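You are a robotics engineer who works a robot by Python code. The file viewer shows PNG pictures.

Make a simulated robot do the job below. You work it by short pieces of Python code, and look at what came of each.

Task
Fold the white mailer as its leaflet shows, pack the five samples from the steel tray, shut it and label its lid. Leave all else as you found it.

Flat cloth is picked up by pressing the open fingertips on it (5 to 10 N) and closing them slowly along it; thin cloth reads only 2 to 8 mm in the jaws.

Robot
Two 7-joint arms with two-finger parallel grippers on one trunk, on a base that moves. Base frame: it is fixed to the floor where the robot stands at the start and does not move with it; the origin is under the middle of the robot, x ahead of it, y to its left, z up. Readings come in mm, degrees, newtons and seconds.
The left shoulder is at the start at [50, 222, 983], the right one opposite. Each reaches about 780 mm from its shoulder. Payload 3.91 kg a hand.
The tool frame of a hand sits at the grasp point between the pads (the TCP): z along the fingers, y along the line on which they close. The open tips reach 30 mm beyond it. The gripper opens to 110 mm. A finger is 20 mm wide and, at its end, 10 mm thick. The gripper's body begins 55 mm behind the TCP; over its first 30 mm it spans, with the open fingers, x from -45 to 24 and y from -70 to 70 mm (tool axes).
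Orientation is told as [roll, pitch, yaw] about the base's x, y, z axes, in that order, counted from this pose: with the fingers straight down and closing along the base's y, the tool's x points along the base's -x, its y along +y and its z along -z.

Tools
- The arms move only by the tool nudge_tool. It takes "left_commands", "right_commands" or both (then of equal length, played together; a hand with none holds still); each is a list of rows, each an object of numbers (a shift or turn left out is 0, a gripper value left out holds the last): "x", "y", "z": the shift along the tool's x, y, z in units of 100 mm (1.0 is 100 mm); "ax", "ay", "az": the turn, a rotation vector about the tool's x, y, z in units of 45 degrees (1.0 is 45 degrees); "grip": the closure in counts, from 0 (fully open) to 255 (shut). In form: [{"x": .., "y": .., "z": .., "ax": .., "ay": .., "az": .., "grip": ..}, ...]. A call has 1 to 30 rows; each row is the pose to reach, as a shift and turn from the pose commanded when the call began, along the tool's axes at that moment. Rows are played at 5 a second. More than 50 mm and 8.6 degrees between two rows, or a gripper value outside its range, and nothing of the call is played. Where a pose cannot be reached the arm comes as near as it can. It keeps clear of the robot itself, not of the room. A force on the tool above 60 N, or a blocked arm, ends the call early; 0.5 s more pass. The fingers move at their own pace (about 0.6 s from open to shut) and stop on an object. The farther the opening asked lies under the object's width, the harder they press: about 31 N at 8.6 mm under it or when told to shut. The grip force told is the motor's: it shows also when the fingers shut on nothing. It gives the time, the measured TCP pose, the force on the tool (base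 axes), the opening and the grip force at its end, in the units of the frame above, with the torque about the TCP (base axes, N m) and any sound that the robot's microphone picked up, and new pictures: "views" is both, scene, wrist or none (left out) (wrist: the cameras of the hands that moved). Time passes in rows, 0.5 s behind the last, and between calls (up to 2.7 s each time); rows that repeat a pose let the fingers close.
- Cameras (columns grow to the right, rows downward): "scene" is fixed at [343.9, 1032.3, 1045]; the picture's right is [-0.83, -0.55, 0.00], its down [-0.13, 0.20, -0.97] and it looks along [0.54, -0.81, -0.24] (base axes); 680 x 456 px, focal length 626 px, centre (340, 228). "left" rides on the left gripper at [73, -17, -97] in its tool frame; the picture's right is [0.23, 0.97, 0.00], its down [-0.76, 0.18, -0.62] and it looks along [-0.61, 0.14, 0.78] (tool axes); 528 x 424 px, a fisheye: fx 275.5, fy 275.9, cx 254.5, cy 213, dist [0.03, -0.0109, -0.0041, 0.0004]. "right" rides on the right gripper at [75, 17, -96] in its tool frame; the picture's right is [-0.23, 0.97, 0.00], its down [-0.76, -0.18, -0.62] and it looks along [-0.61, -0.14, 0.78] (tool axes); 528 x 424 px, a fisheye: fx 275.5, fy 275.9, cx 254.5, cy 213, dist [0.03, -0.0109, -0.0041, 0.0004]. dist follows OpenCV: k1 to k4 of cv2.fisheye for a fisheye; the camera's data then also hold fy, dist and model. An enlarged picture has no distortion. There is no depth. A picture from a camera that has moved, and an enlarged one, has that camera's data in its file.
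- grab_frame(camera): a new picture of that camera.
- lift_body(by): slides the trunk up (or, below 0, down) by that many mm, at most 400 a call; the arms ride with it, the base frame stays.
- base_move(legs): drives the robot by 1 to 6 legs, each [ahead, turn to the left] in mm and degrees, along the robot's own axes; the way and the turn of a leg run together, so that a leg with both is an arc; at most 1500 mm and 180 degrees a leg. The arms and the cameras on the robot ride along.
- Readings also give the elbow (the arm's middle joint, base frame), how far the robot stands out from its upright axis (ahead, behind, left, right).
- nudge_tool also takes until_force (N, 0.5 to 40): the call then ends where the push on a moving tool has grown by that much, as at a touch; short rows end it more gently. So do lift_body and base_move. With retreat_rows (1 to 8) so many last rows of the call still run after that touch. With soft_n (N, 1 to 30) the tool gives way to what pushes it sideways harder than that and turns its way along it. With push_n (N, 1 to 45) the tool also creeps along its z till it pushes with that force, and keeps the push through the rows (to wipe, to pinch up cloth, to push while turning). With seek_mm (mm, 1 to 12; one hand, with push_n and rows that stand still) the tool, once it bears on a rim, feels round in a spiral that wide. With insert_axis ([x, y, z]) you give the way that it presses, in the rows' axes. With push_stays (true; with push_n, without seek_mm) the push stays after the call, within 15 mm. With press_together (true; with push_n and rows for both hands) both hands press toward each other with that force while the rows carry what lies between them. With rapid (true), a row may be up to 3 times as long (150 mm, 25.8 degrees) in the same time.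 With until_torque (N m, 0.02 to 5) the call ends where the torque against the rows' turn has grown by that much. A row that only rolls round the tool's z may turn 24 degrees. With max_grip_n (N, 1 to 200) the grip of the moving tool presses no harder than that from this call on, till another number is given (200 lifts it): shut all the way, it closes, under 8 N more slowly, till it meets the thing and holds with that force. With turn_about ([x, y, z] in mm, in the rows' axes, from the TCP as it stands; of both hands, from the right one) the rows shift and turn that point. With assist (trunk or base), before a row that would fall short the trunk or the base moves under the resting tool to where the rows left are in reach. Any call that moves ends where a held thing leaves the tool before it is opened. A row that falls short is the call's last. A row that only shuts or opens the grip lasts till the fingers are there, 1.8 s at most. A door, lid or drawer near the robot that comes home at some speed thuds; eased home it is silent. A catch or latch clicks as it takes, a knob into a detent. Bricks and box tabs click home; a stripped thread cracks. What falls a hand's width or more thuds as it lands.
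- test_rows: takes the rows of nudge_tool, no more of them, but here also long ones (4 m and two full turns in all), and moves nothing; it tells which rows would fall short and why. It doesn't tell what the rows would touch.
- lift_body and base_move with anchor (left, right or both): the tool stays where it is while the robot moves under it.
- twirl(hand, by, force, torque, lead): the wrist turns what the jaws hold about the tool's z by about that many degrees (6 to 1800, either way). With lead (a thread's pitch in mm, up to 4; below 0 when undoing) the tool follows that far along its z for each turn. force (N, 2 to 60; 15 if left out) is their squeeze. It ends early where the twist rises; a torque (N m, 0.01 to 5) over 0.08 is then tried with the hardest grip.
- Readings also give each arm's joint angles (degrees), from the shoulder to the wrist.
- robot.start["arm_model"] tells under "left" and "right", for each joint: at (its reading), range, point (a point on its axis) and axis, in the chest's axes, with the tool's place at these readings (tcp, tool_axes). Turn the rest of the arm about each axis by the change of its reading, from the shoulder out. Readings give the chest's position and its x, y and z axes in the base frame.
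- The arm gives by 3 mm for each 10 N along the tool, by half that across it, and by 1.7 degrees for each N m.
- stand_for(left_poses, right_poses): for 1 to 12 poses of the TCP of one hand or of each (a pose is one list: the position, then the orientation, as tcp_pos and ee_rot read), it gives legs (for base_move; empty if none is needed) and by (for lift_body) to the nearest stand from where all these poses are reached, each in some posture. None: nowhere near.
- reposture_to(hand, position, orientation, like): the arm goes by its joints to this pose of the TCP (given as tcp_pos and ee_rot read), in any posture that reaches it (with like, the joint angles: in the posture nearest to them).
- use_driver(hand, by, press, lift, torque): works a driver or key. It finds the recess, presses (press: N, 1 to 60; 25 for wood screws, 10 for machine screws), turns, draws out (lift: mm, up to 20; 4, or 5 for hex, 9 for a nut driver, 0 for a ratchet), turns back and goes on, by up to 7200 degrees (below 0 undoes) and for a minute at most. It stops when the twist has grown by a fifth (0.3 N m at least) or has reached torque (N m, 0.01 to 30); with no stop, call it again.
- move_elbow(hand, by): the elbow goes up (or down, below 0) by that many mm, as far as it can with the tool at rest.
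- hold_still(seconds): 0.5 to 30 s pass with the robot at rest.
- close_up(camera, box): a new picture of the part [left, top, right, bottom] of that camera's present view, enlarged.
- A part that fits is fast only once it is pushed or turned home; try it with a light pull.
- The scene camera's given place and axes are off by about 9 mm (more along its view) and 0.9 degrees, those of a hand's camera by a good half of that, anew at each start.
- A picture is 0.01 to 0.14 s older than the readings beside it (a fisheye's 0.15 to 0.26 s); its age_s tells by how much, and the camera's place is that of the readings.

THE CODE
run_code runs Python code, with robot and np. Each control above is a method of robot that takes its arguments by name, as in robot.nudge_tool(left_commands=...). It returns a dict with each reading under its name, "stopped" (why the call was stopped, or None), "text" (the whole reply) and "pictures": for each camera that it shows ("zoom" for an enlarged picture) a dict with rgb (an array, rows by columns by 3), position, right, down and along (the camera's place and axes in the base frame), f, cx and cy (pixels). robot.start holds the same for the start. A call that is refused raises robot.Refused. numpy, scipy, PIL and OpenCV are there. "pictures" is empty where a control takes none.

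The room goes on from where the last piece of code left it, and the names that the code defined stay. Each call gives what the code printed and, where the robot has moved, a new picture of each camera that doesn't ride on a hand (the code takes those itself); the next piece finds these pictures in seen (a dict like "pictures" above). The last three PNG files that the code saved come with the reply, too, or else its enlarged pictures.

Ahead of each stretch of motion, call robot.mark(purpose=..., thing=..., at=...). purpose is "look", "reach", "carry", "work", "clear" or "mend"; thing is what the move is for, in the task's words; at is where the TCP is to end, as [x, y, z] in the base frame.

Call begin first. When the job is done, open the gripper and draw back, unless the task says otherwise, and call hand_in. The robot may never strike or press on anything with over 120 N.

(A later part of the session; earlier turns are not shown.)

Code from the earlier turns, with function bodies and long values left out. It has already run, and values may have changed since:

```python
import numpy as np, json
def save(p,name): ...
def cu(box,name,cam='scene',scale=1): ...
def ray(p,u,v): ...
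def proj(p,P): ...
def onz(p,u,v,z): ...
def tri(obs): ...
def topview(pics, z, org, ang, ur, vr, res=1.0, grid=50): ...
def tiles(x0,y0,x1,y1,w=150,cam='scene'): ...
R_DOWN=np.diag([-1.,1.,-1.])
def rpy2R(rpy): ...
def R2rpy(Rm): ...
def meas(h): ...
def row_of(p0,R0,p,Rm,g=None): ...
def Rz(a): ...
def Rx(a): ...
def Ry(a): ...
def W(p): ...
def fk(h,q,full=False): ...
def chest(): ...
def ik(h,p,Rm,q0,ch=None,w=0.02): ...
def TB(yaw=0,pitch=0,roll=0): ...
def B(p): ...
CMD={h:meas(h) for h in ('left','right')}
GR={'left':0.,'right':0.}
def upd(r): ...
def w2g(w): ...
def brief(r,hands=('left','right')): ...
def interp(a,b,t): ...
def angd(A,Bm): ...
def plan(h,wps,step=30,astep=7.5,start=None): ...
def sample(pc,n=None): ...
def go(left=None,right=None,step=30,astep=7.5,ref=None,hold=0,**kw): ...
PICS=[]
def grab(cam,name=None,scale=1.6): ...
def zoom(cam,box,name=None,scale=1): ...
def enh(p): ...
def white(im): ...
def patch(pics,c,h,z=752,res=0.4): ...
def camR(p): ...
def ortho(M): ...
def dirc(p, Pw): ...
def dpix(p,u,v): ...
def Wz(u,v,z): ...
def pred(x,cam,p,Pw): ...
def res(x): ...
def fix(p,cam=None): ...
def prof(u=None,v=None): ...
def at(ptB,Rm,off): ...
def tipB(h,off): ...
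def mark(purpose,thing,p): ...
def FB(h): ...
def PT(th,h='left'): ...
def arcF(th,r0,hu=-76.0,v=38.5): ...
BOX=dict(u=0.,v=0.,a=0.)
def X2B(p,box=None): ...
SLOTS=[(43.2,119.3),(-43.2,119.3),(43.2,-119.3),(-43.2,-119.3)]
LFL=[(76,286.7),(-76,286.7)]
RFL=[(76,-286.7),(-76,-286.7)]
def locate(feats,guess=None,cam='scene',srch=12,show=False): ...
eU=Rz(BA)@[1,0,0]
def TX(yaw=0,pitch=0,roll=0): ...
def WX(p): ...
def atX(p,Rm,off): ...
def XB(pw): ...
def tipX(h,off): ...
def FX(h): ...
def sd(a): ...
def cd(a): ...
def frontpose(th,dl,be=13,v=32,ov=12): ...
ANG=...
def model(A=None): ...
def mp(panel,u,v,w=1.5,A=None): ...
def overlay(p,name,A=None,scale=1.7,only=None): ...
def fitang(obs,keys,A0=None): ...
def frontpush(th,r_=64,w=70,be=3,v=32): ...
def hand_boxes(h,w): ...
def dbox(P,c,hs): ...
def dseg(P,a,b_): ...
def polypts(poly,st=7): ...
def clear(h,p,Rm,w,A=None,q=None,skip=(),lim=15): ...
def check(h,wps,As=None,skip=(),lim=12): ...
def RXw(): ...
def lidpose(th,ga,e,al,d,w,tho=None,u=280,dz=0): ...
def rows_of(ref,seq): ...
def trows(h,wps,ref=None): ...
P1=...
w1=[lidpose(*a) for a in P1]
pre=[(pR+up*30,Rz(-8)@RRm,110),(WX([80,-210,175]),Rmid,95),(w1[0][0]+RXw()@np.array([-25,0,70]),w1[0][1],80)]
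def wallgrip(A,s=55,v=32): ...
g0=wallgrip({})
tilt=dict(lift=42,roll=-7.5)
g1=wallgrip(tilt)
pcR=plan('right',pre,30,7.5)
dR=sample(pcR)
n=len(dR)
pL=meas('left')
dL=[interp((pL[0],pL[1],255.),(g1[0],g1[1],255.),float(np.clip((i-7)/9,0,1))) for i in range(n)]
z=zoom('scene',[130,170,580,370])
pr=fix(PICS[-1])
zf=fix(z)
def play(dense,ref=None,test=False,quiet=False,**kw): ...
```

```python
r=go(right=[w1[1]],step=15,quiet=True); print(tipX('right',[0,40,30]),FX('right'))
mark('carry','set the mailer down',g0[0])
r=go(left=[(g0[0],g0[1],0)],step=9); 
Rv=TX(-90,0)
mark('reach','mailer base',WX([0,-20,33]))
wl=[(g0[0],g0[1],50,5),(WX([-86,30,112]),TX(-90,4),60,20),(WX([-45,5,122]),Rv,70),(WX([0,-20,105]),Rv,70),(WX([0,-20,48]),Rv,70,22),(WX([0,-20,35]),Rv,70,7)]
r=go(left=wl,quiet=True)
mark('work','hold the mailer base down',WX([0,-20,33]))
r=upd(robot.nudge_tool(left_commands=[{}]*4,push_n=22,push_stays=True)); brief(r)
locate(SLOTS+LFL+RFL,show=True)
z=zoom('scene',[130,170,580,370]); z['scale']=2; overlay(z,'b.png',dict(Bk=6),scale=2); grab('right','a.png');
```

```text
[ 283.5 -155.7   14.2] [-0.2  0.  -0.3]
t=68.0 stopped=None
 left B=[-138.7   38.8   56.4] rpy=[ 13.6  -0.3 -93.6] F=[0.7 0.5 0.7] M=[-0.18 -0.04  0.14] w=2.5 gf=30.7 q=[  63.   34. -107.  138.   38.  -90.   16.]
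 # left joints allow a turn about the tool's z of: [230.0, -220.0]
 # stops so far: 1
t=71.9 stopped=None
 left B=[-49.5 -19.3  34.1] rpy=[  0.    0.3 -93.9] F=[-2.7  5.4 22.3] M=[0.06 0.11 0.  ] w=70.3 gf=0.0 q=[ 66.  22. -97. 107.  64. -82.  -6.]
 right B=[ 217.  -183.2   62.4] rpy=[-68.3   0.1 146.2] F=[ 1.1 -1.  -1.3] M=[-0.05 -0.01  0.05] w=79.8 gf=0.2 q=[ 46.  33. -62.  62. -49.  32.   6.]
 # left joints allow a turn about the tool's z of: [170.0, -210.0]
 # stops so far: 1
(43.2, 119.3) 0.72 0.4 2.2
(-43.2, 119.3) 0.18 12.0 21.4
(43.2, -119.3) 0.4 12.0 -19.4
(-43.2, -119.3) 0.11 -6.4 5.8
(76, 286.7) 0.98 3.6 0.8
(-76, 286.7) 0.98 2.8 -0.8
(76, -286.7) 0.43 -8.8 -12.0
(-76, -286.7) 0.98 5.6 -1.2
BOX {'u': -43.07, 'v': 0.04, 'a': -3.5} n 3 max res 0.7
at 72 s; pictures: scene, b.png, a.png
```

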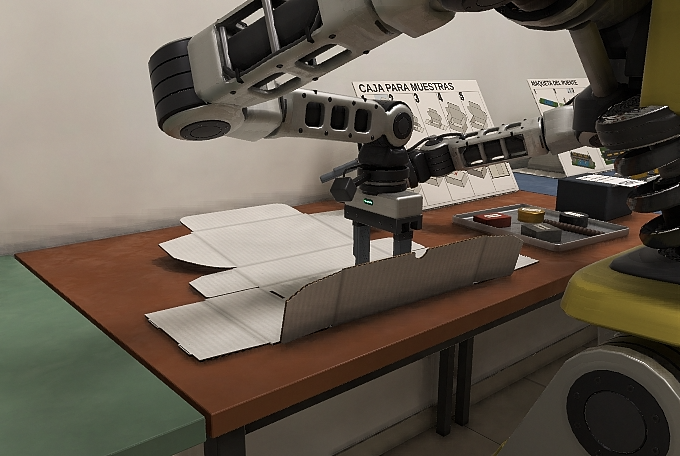

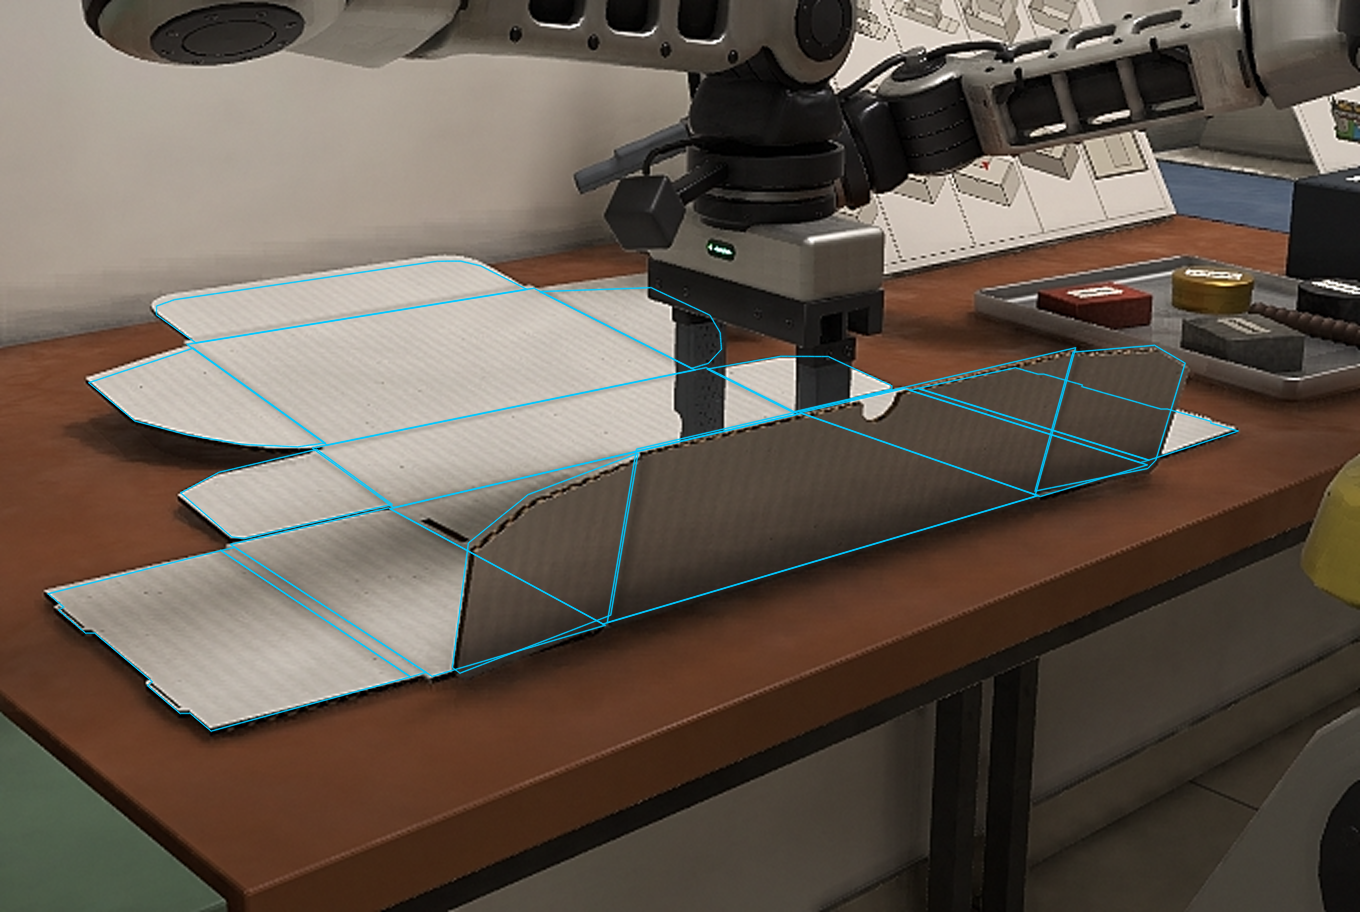

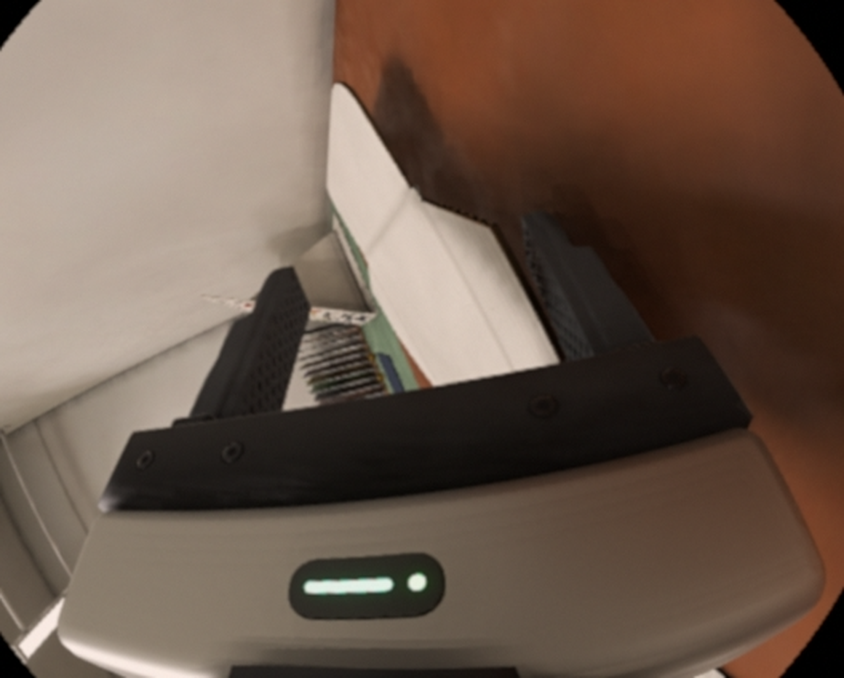

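```python
w1=[lidpose(*a) for a in P1]
mark('work','fold the back wall up',w1[-1][0])
r=go(right=[w+(s,) for w,s in zip(w1[2:],(10,12,15,18,18,18))],quiet=True)
r=upd(robot.hold_still(seconds=0.5)); brief(r); print(FX('right'))
z=zoom('scene',[130,20,620,370]); z['scale']=2; overlay(z,'b.png',dict(Bk=72,Lid=6),scale=2); p=grab('right'); overlay(p,'a.png',dict(Bk=72,Lid=6),scale=1.6);
```

```text
t=76.2 stopped=None
 left B=[-49.4 -19.4  34.1] rpy=[  0.    0.4 -93.9] F=[-4.   5.4 21.7] M=[0.15 0.13 0.02] w=70.3 gf=0.4 q=[ 66.  22. -97. 107.  64. -82.  -6.]
 right B=[  66.  -147.2  157.6] rpy=[-83.6  78.2 176.7] F=[ 1.4 -5.3  2.1] M=[ 0.04 -0.03 -0.15] w=26.7 gf=1.1 q=[ 22.  38. -33.  92. -50.  54. -76.]
 # stops so far: 1
[ 1.7 -5.2  2.1]
at 76 s; pictures: scene, b.png, a.png
```

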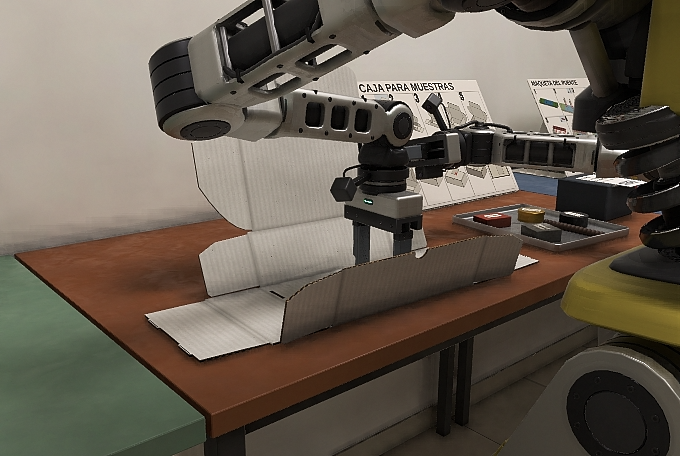

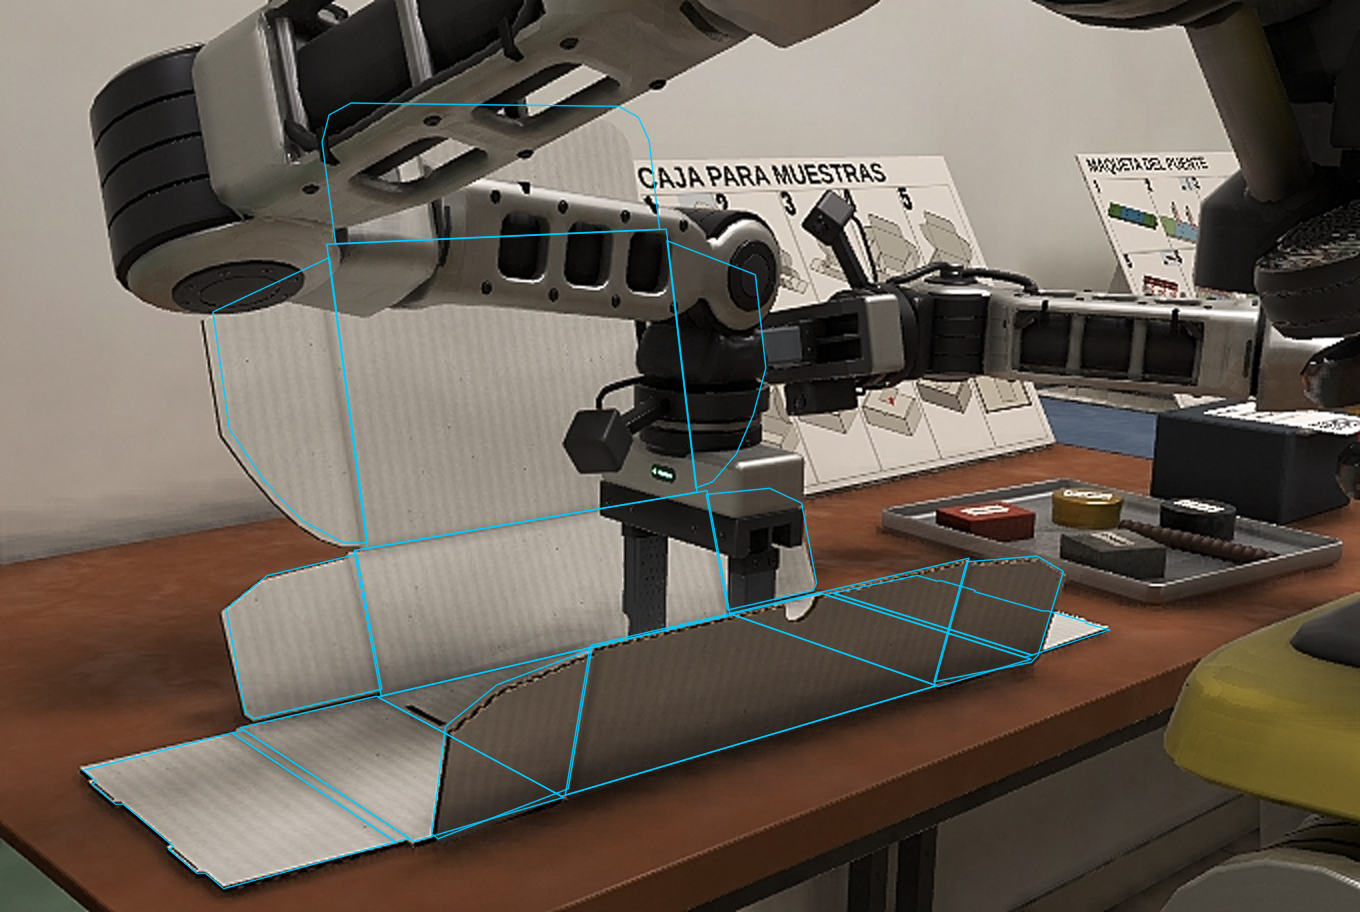

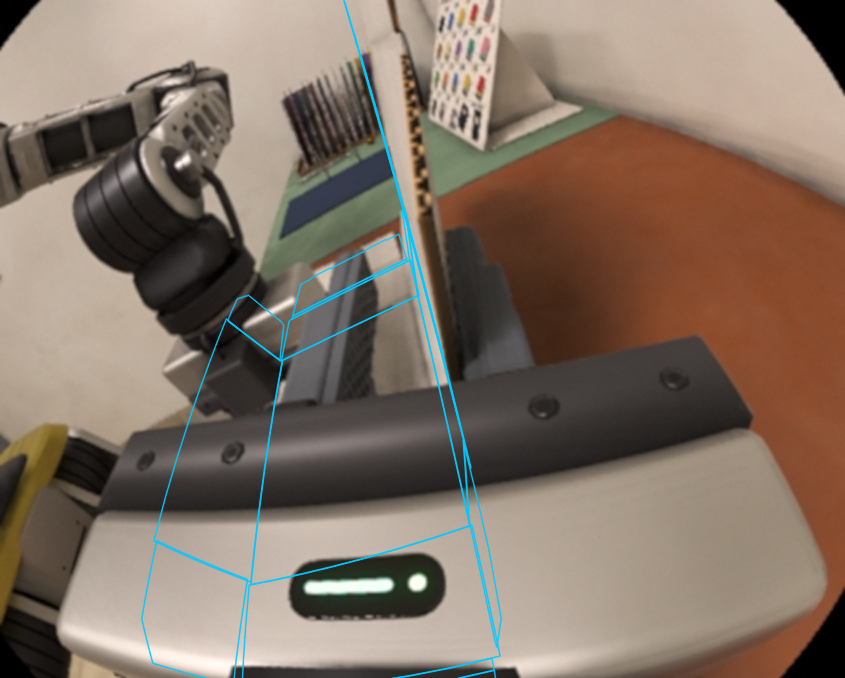

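```python
gp=lidpose(73,4,0,0,74,3,u=240)
mark('work','grip the lid wing',gp[0])
r=go(right=[(gp[0],gp[1],0)],step=6,astep=2.5,hold=3)
park=WX([0,300,115])
mark('clear','mailer base',park)
r=go(left=[(WX([0,-20,60]),Rv,70,15),(WX([-5,10,128]),Rv,70),(WX([-10,170,135]),TX(-55,0),90),(park,TX(0,0),110)])
brief(r,('right',))
P2=[(82,7,1.5),(95,9,2.5),(110,11,2),(125,12,1),(135,13,0),(142,14,0)]
w2=[lidpose(t,g,0,0,74,3,u=240,dz=dz)[:2]+(0,) for t,g,dz in P2]
print(trows('right',w2))
z=zoom('scene',[130,20,620,370]); z['scale']=2; overlay(z,'b.png',dict(Bk=73,Lid=4),scale=2); p=grab('right'); overlay(p,'a.png',dict(Bk=73,Lid=4),scale=1.6);
```

```text
t=77.5 stopped=None
 right B=[  70.8 -143.8  155.3] rpy=[-89.6  76.9 177. ] F=[ 3.6 -1.   4.3] M=[-0.18 -0.1  -0.07] w=2.3 gf=30.7 q=[ 26.  35. -34.  84. -48.  64. -77.]
 # right joints allow a turn about the tool's z of: [310.0, -100.0]
 # stops so far: 1
t=81.3 stopped=None
 left B=[-26.5 300.1 105.1] rpy=[-0.2  0.  -3.1] F=[0.3 0.9 0.6] M=[-0.   -0.02 -0.05] w=110.1 gf=0.2 q=[ 66.  79. -82. 116.  79. -78.  35.]
 # left joints allow a turn about the tool's z of: [200.0, -130.0]
 # stops so far: 1
t=81.3 stopped=None
 right B=[  70.4 -145.   153.4] rpy=[-89.7  76.2 177.1] F=[ 1.2 -0.4  0.2] M=[ 0.18  0.19 -0.1 ] w=2.3 gf=31.2 q=[ 26.  35. -34.  84. -48.  63. -77.]
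 # left joints allow a turn about the tool's z of: [200.0, -130.0]
 # stops so far: 1
every row is in reach
at 81 s; pictures: scene, b.png, a.png
```

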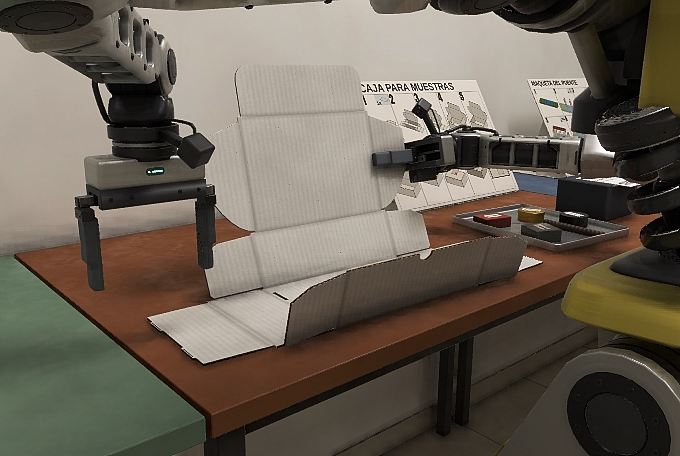

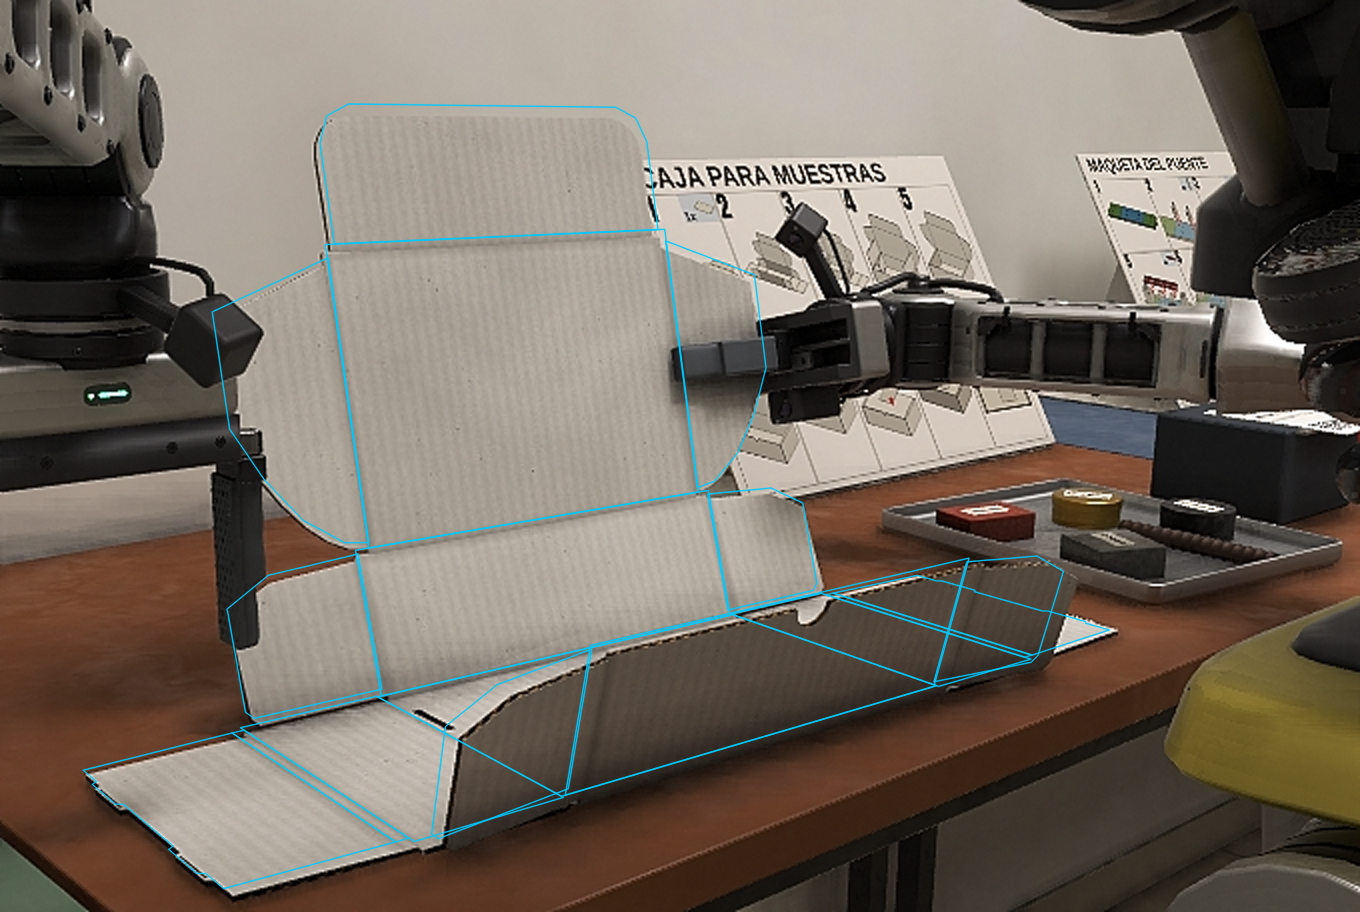

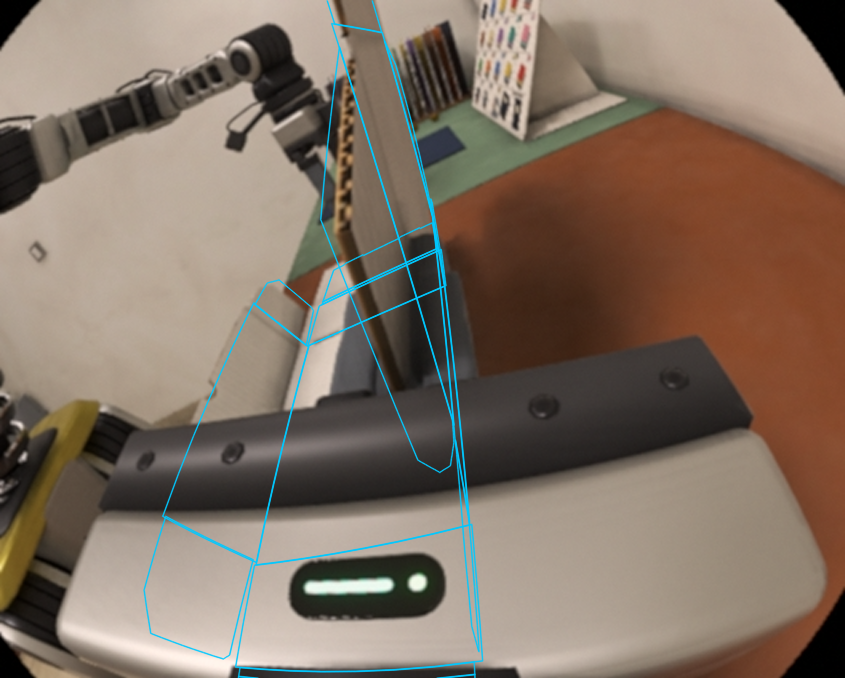

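```python
mark('work','fold the back wall up',w2[-1][0])
r=go(right=w2[:4],step=18,astep=6)
z=zoom('scene',[130,130,580,400]); z['scale']=2; overlay(z,'b.png',dict(Bk=125,Lid=12),scale=2);
```

```text
t=83.9 stopped=None
 right B=[ -73.9 -136.8  120. ] rpy=[90.5 42.9 -3. ] F=[-0.6 -0.3  2.4] M=[ 0.25 -0.09  0.08] w=2.3 gf=31.3 q=[  -7.   37.  -20.  109.  -57.   59. -140.]
 # right joints allow a turn about the tool's z of: [360.0, -40.0]
 # stops so far: 1
at 84 s; pictures: scene, b.png
```

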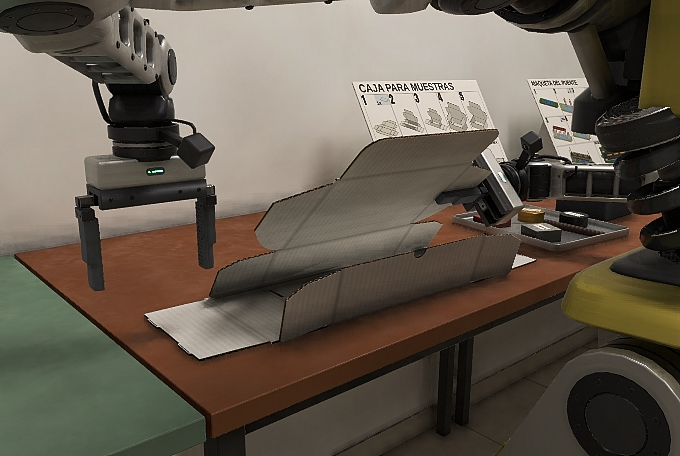

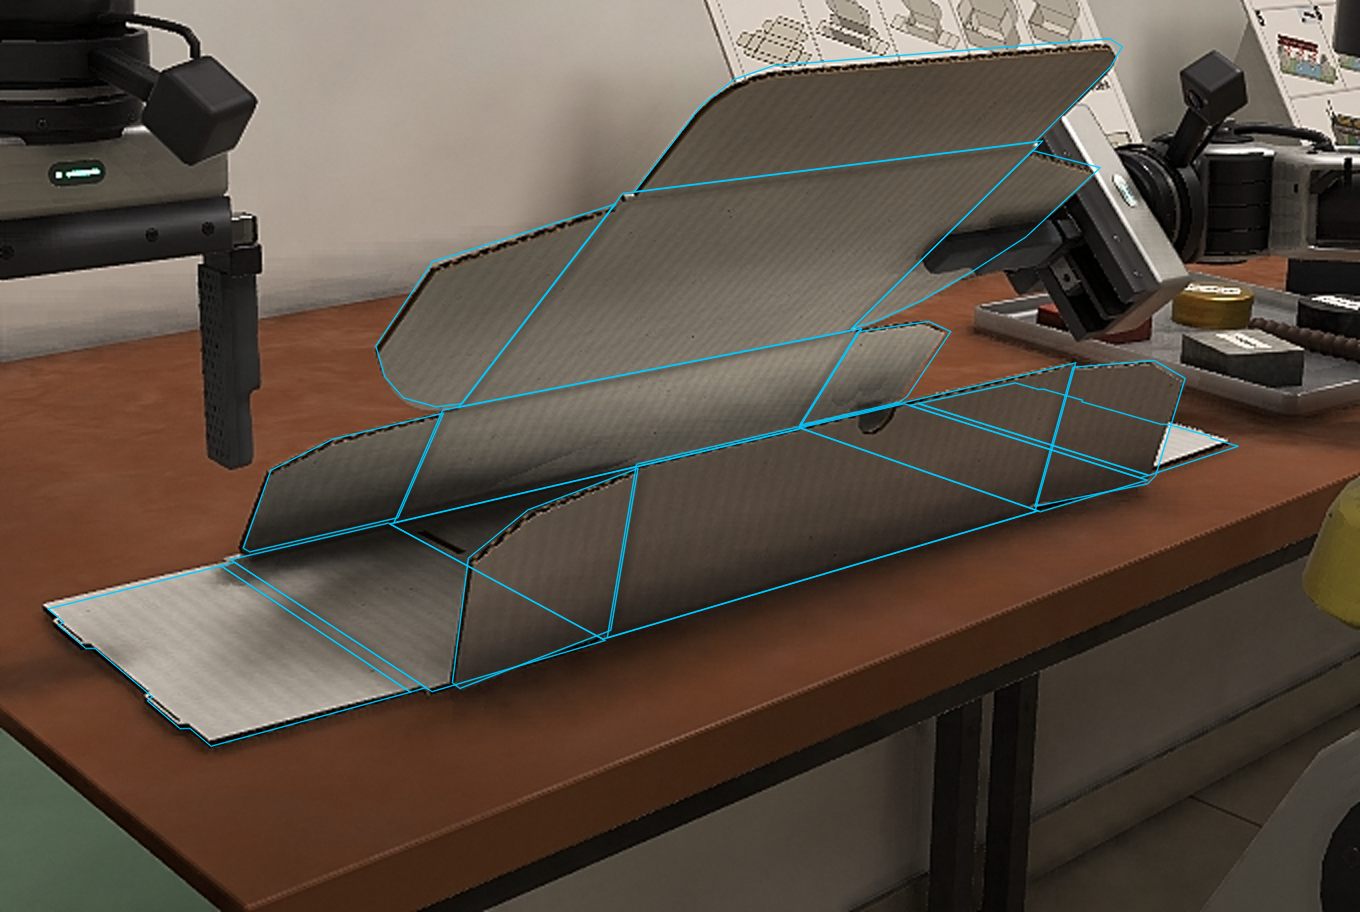

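```python
def lidgrip(th,ga,e=0,dz=0):
    T=model(dict(Bk=th,Lid=ga))[1]['Lid']; Rl=Ry(-(th+ga))@Rx(90-e)@Rz(180)@R_DOWN
    c=(T@[240,-115,1.5,1])[:3]+[0,0,dz]; Rm=RXw()@Rl
    return (atX(c,Rm,[0,0,25]),Rm,0)
w3=[lidgrip(134,13,-2),lidgrip(141,13,-4),lidgrip(146,13,-5)]
check('right',[w[:2]+(3,) for w in w3],[dict(Bk=134,Lid=13),dict(Bk=141,Lid=13),dict(Bk=146,Lid=13)],skip=('WR','Lid'),lim=20)
r=go(right=w3,step=10,astep=4,quiet=True)
r=upd(robot.hold_still(seconds=1.0)); brief(r,('right',))
z=zoom('scene',[130,130,580,400]); z['scale']=2; overlay(z,'a.png',dict(Bk=146,Lid=13),scale=2);
```

```text
0 [ -39. -140.  102.] [ -10.   37.  -19.  109.  -60.   61. -151.] err 0 {'body:eFR': 11}
1 [ -50. -140.   87.] [ -12.   36.  -19.  109.  -62.   61. -159.] err 0 {'body:eFR': 2, 'wrist:tray': 29}
2 [ -57. -140.   76.] [ -13.   36.  -19.  109.  -64.   62. -165.] err 0 {'body:eFR': -1, 'body:SR': 11, 'body:rR': 12, 'body:IR': 12, 'wrist:tray': 22, 'fore:tray': 25, 'body:table': 14}
t=86.7 stopped=None
 right B=[-106.7 -137.1   77.8] rpy=[85.1 19.6 -3.6] F=[-0.3  0.7  8.3] M=[ 0.29 -0.42 -0.12] w=2.9 gf=31.4 q=[ -13.   36.  -19.  109.  -64.   62. -166.]
 # stops so far: 1
at 87 s; pictures: scene, a.png
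```

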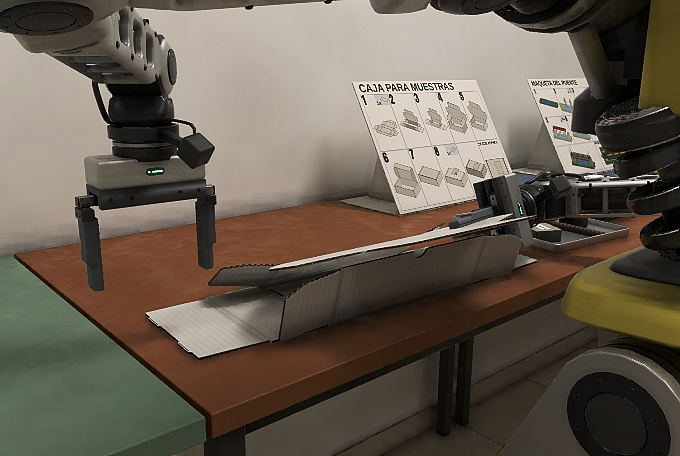

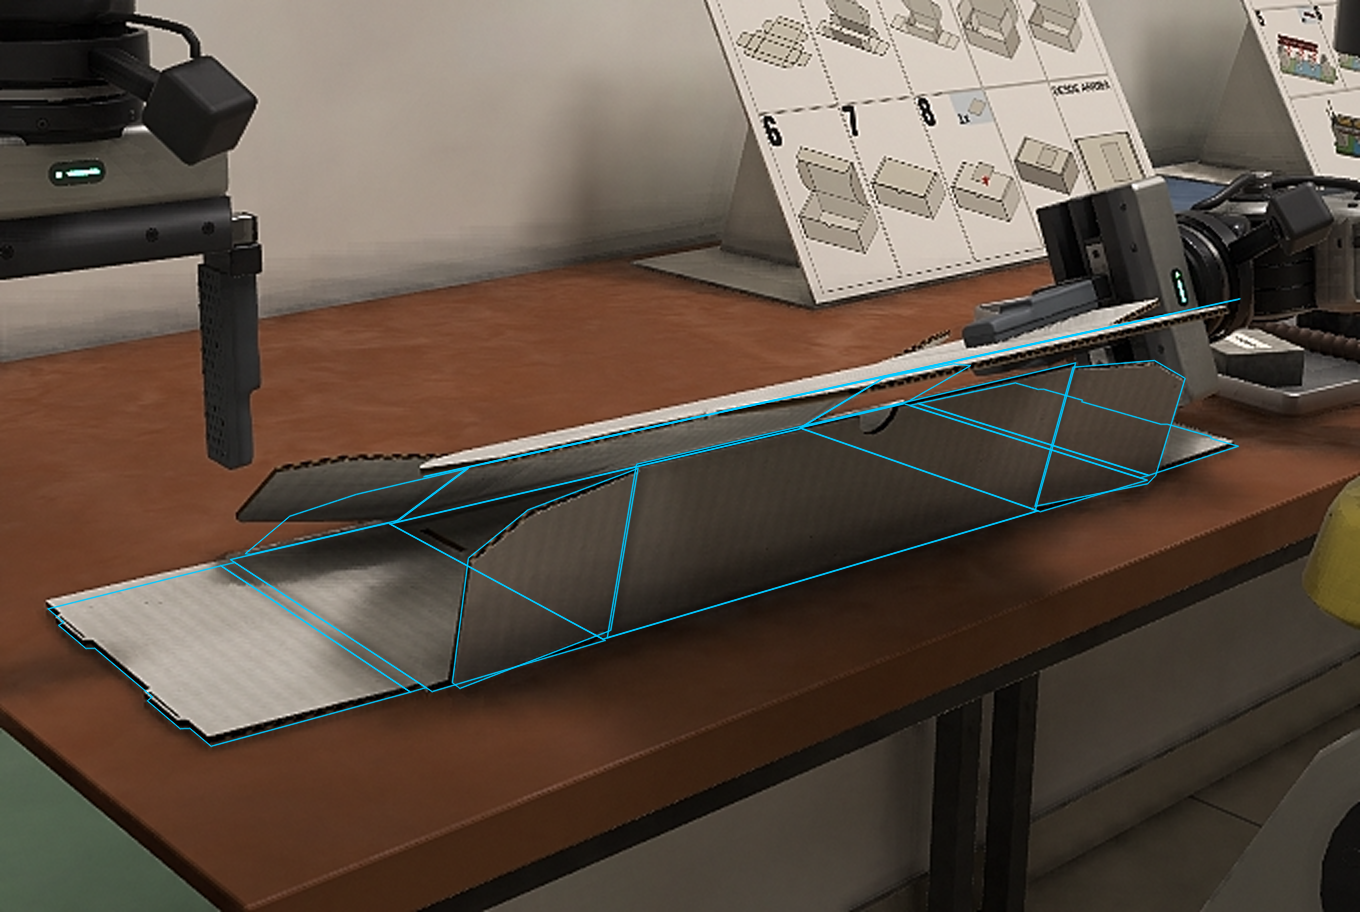

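```python
B0=dict(BOX); B1=dict(u=-12.,v=28.,a=0.)
seq=[(136,12,-2,0,0),(122,9,0,1,.15),(108,6,0,2,.4),(94,3,0,2.5,.7),(82,1,0,1.5,.95),(75,0,0,0,1)]
wb=[]
for t,g,e,dz,s in seq:
    BOX.update({k:B0[k]+(B1[k]-B0[k])*s for k in B0}); wb.append(lidgrip(t,g,e,dz))
mark('carry','white mailer: lid back upright',wb[-1][0])
r=go(right=wb,step=20,astep=6)
mark('clear','lid wing',wb[-1][0])
r=go(right=[(wb[-1][0],wb[-1][1],50)],hold=2)
ANG.update(Bk=72,Lid=0,eBL=-6,eBR=-6)
locate(SLOTS+LFL+RFL)
z=zoom('scene',[90,20,580,370]); z['scale']=2; overlay(z,'b.png',scale=2); p=grab('right'); overlay(p,'a.png',scale=1.6);
```

```text
t=90.7 stopped=None
 right B=[ 113.9 -112.9  151. ] rpy=[ -88.3   74.  -178.4] F=[ 3.4 -3.   8.5] M=[ 0.14  0.07 -0.01] w=2.6 gf=31.6 q=[ 36.  26. -39.  68. -49.  69. -76.]
 # right joints allow a turn about the tool's z of: [300.0, -100.0]
 # stops so far: 1
t=91.5 stopped=None
 right B=[ 110.1 -109.9  148.4] rpy=[ -89.6   74.5 -179.6] F=[ 0.2 -0.5  0. ] M=[-0.01  0.01  0.01] w=50.3 gf=0.1 q=[ 36.  26. -38.  70. -49.  68. -77.]
 # right joints allow a turn about the tool's z of: [300.0, -100.0]
 # stops so far: 1
BOX {'u': -23.42, 'v': 22.74, 'a': 0.39} n 3 max res 2.0
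at 92 s; pictures: scene, b.png, a.png
```

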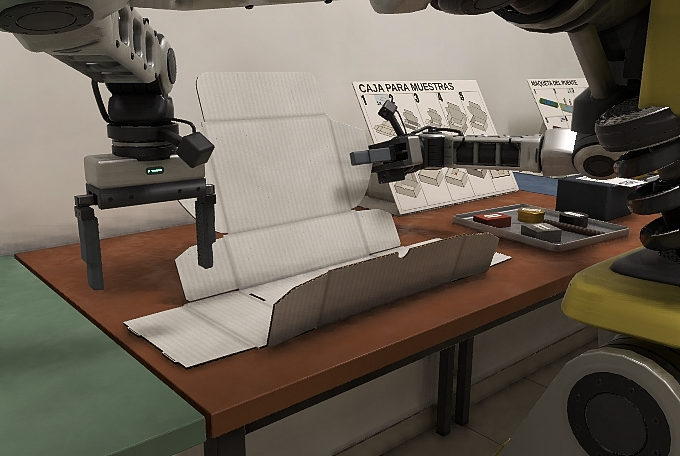

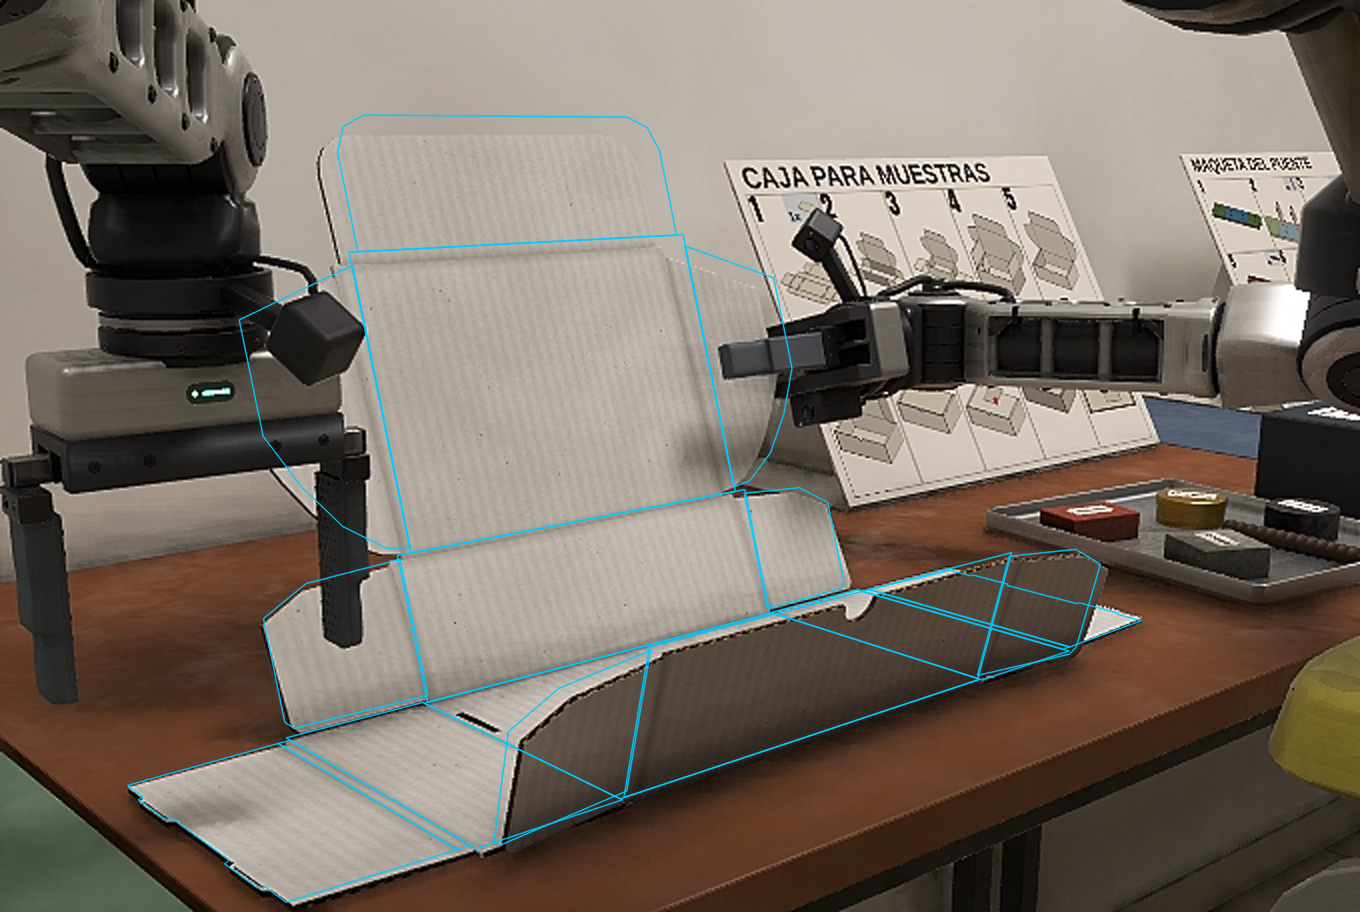

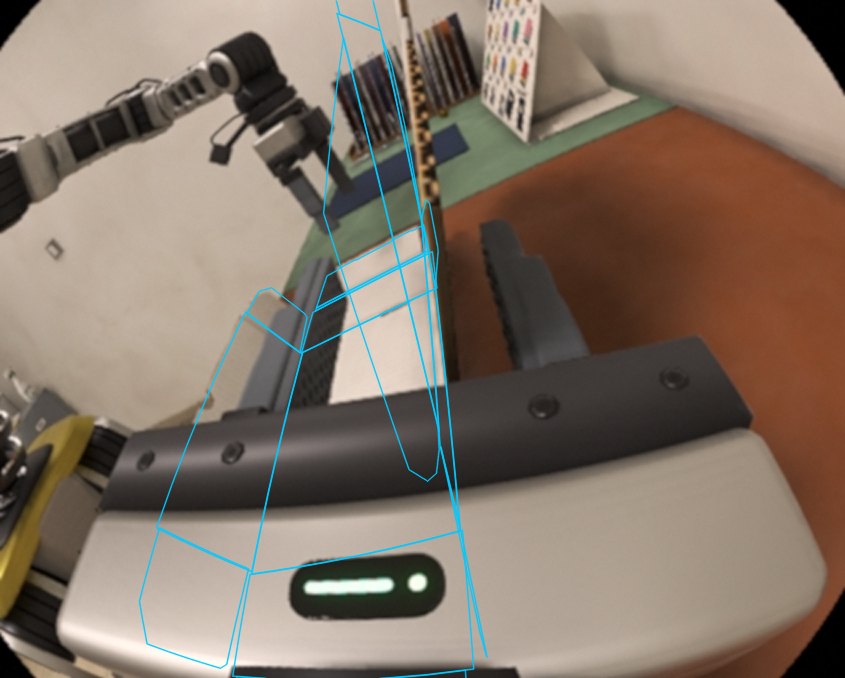

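```python
za=zoom('scene',[115,225,325,375],'a.png',2); zb=zoom('scene',[330,195,530,330],'b.png',2)
overlay(za,'a.png',scale=2); overlay(zb,'b.png',scale=2);
```

```text
at 92 s; pictures: a.png, b.png
```

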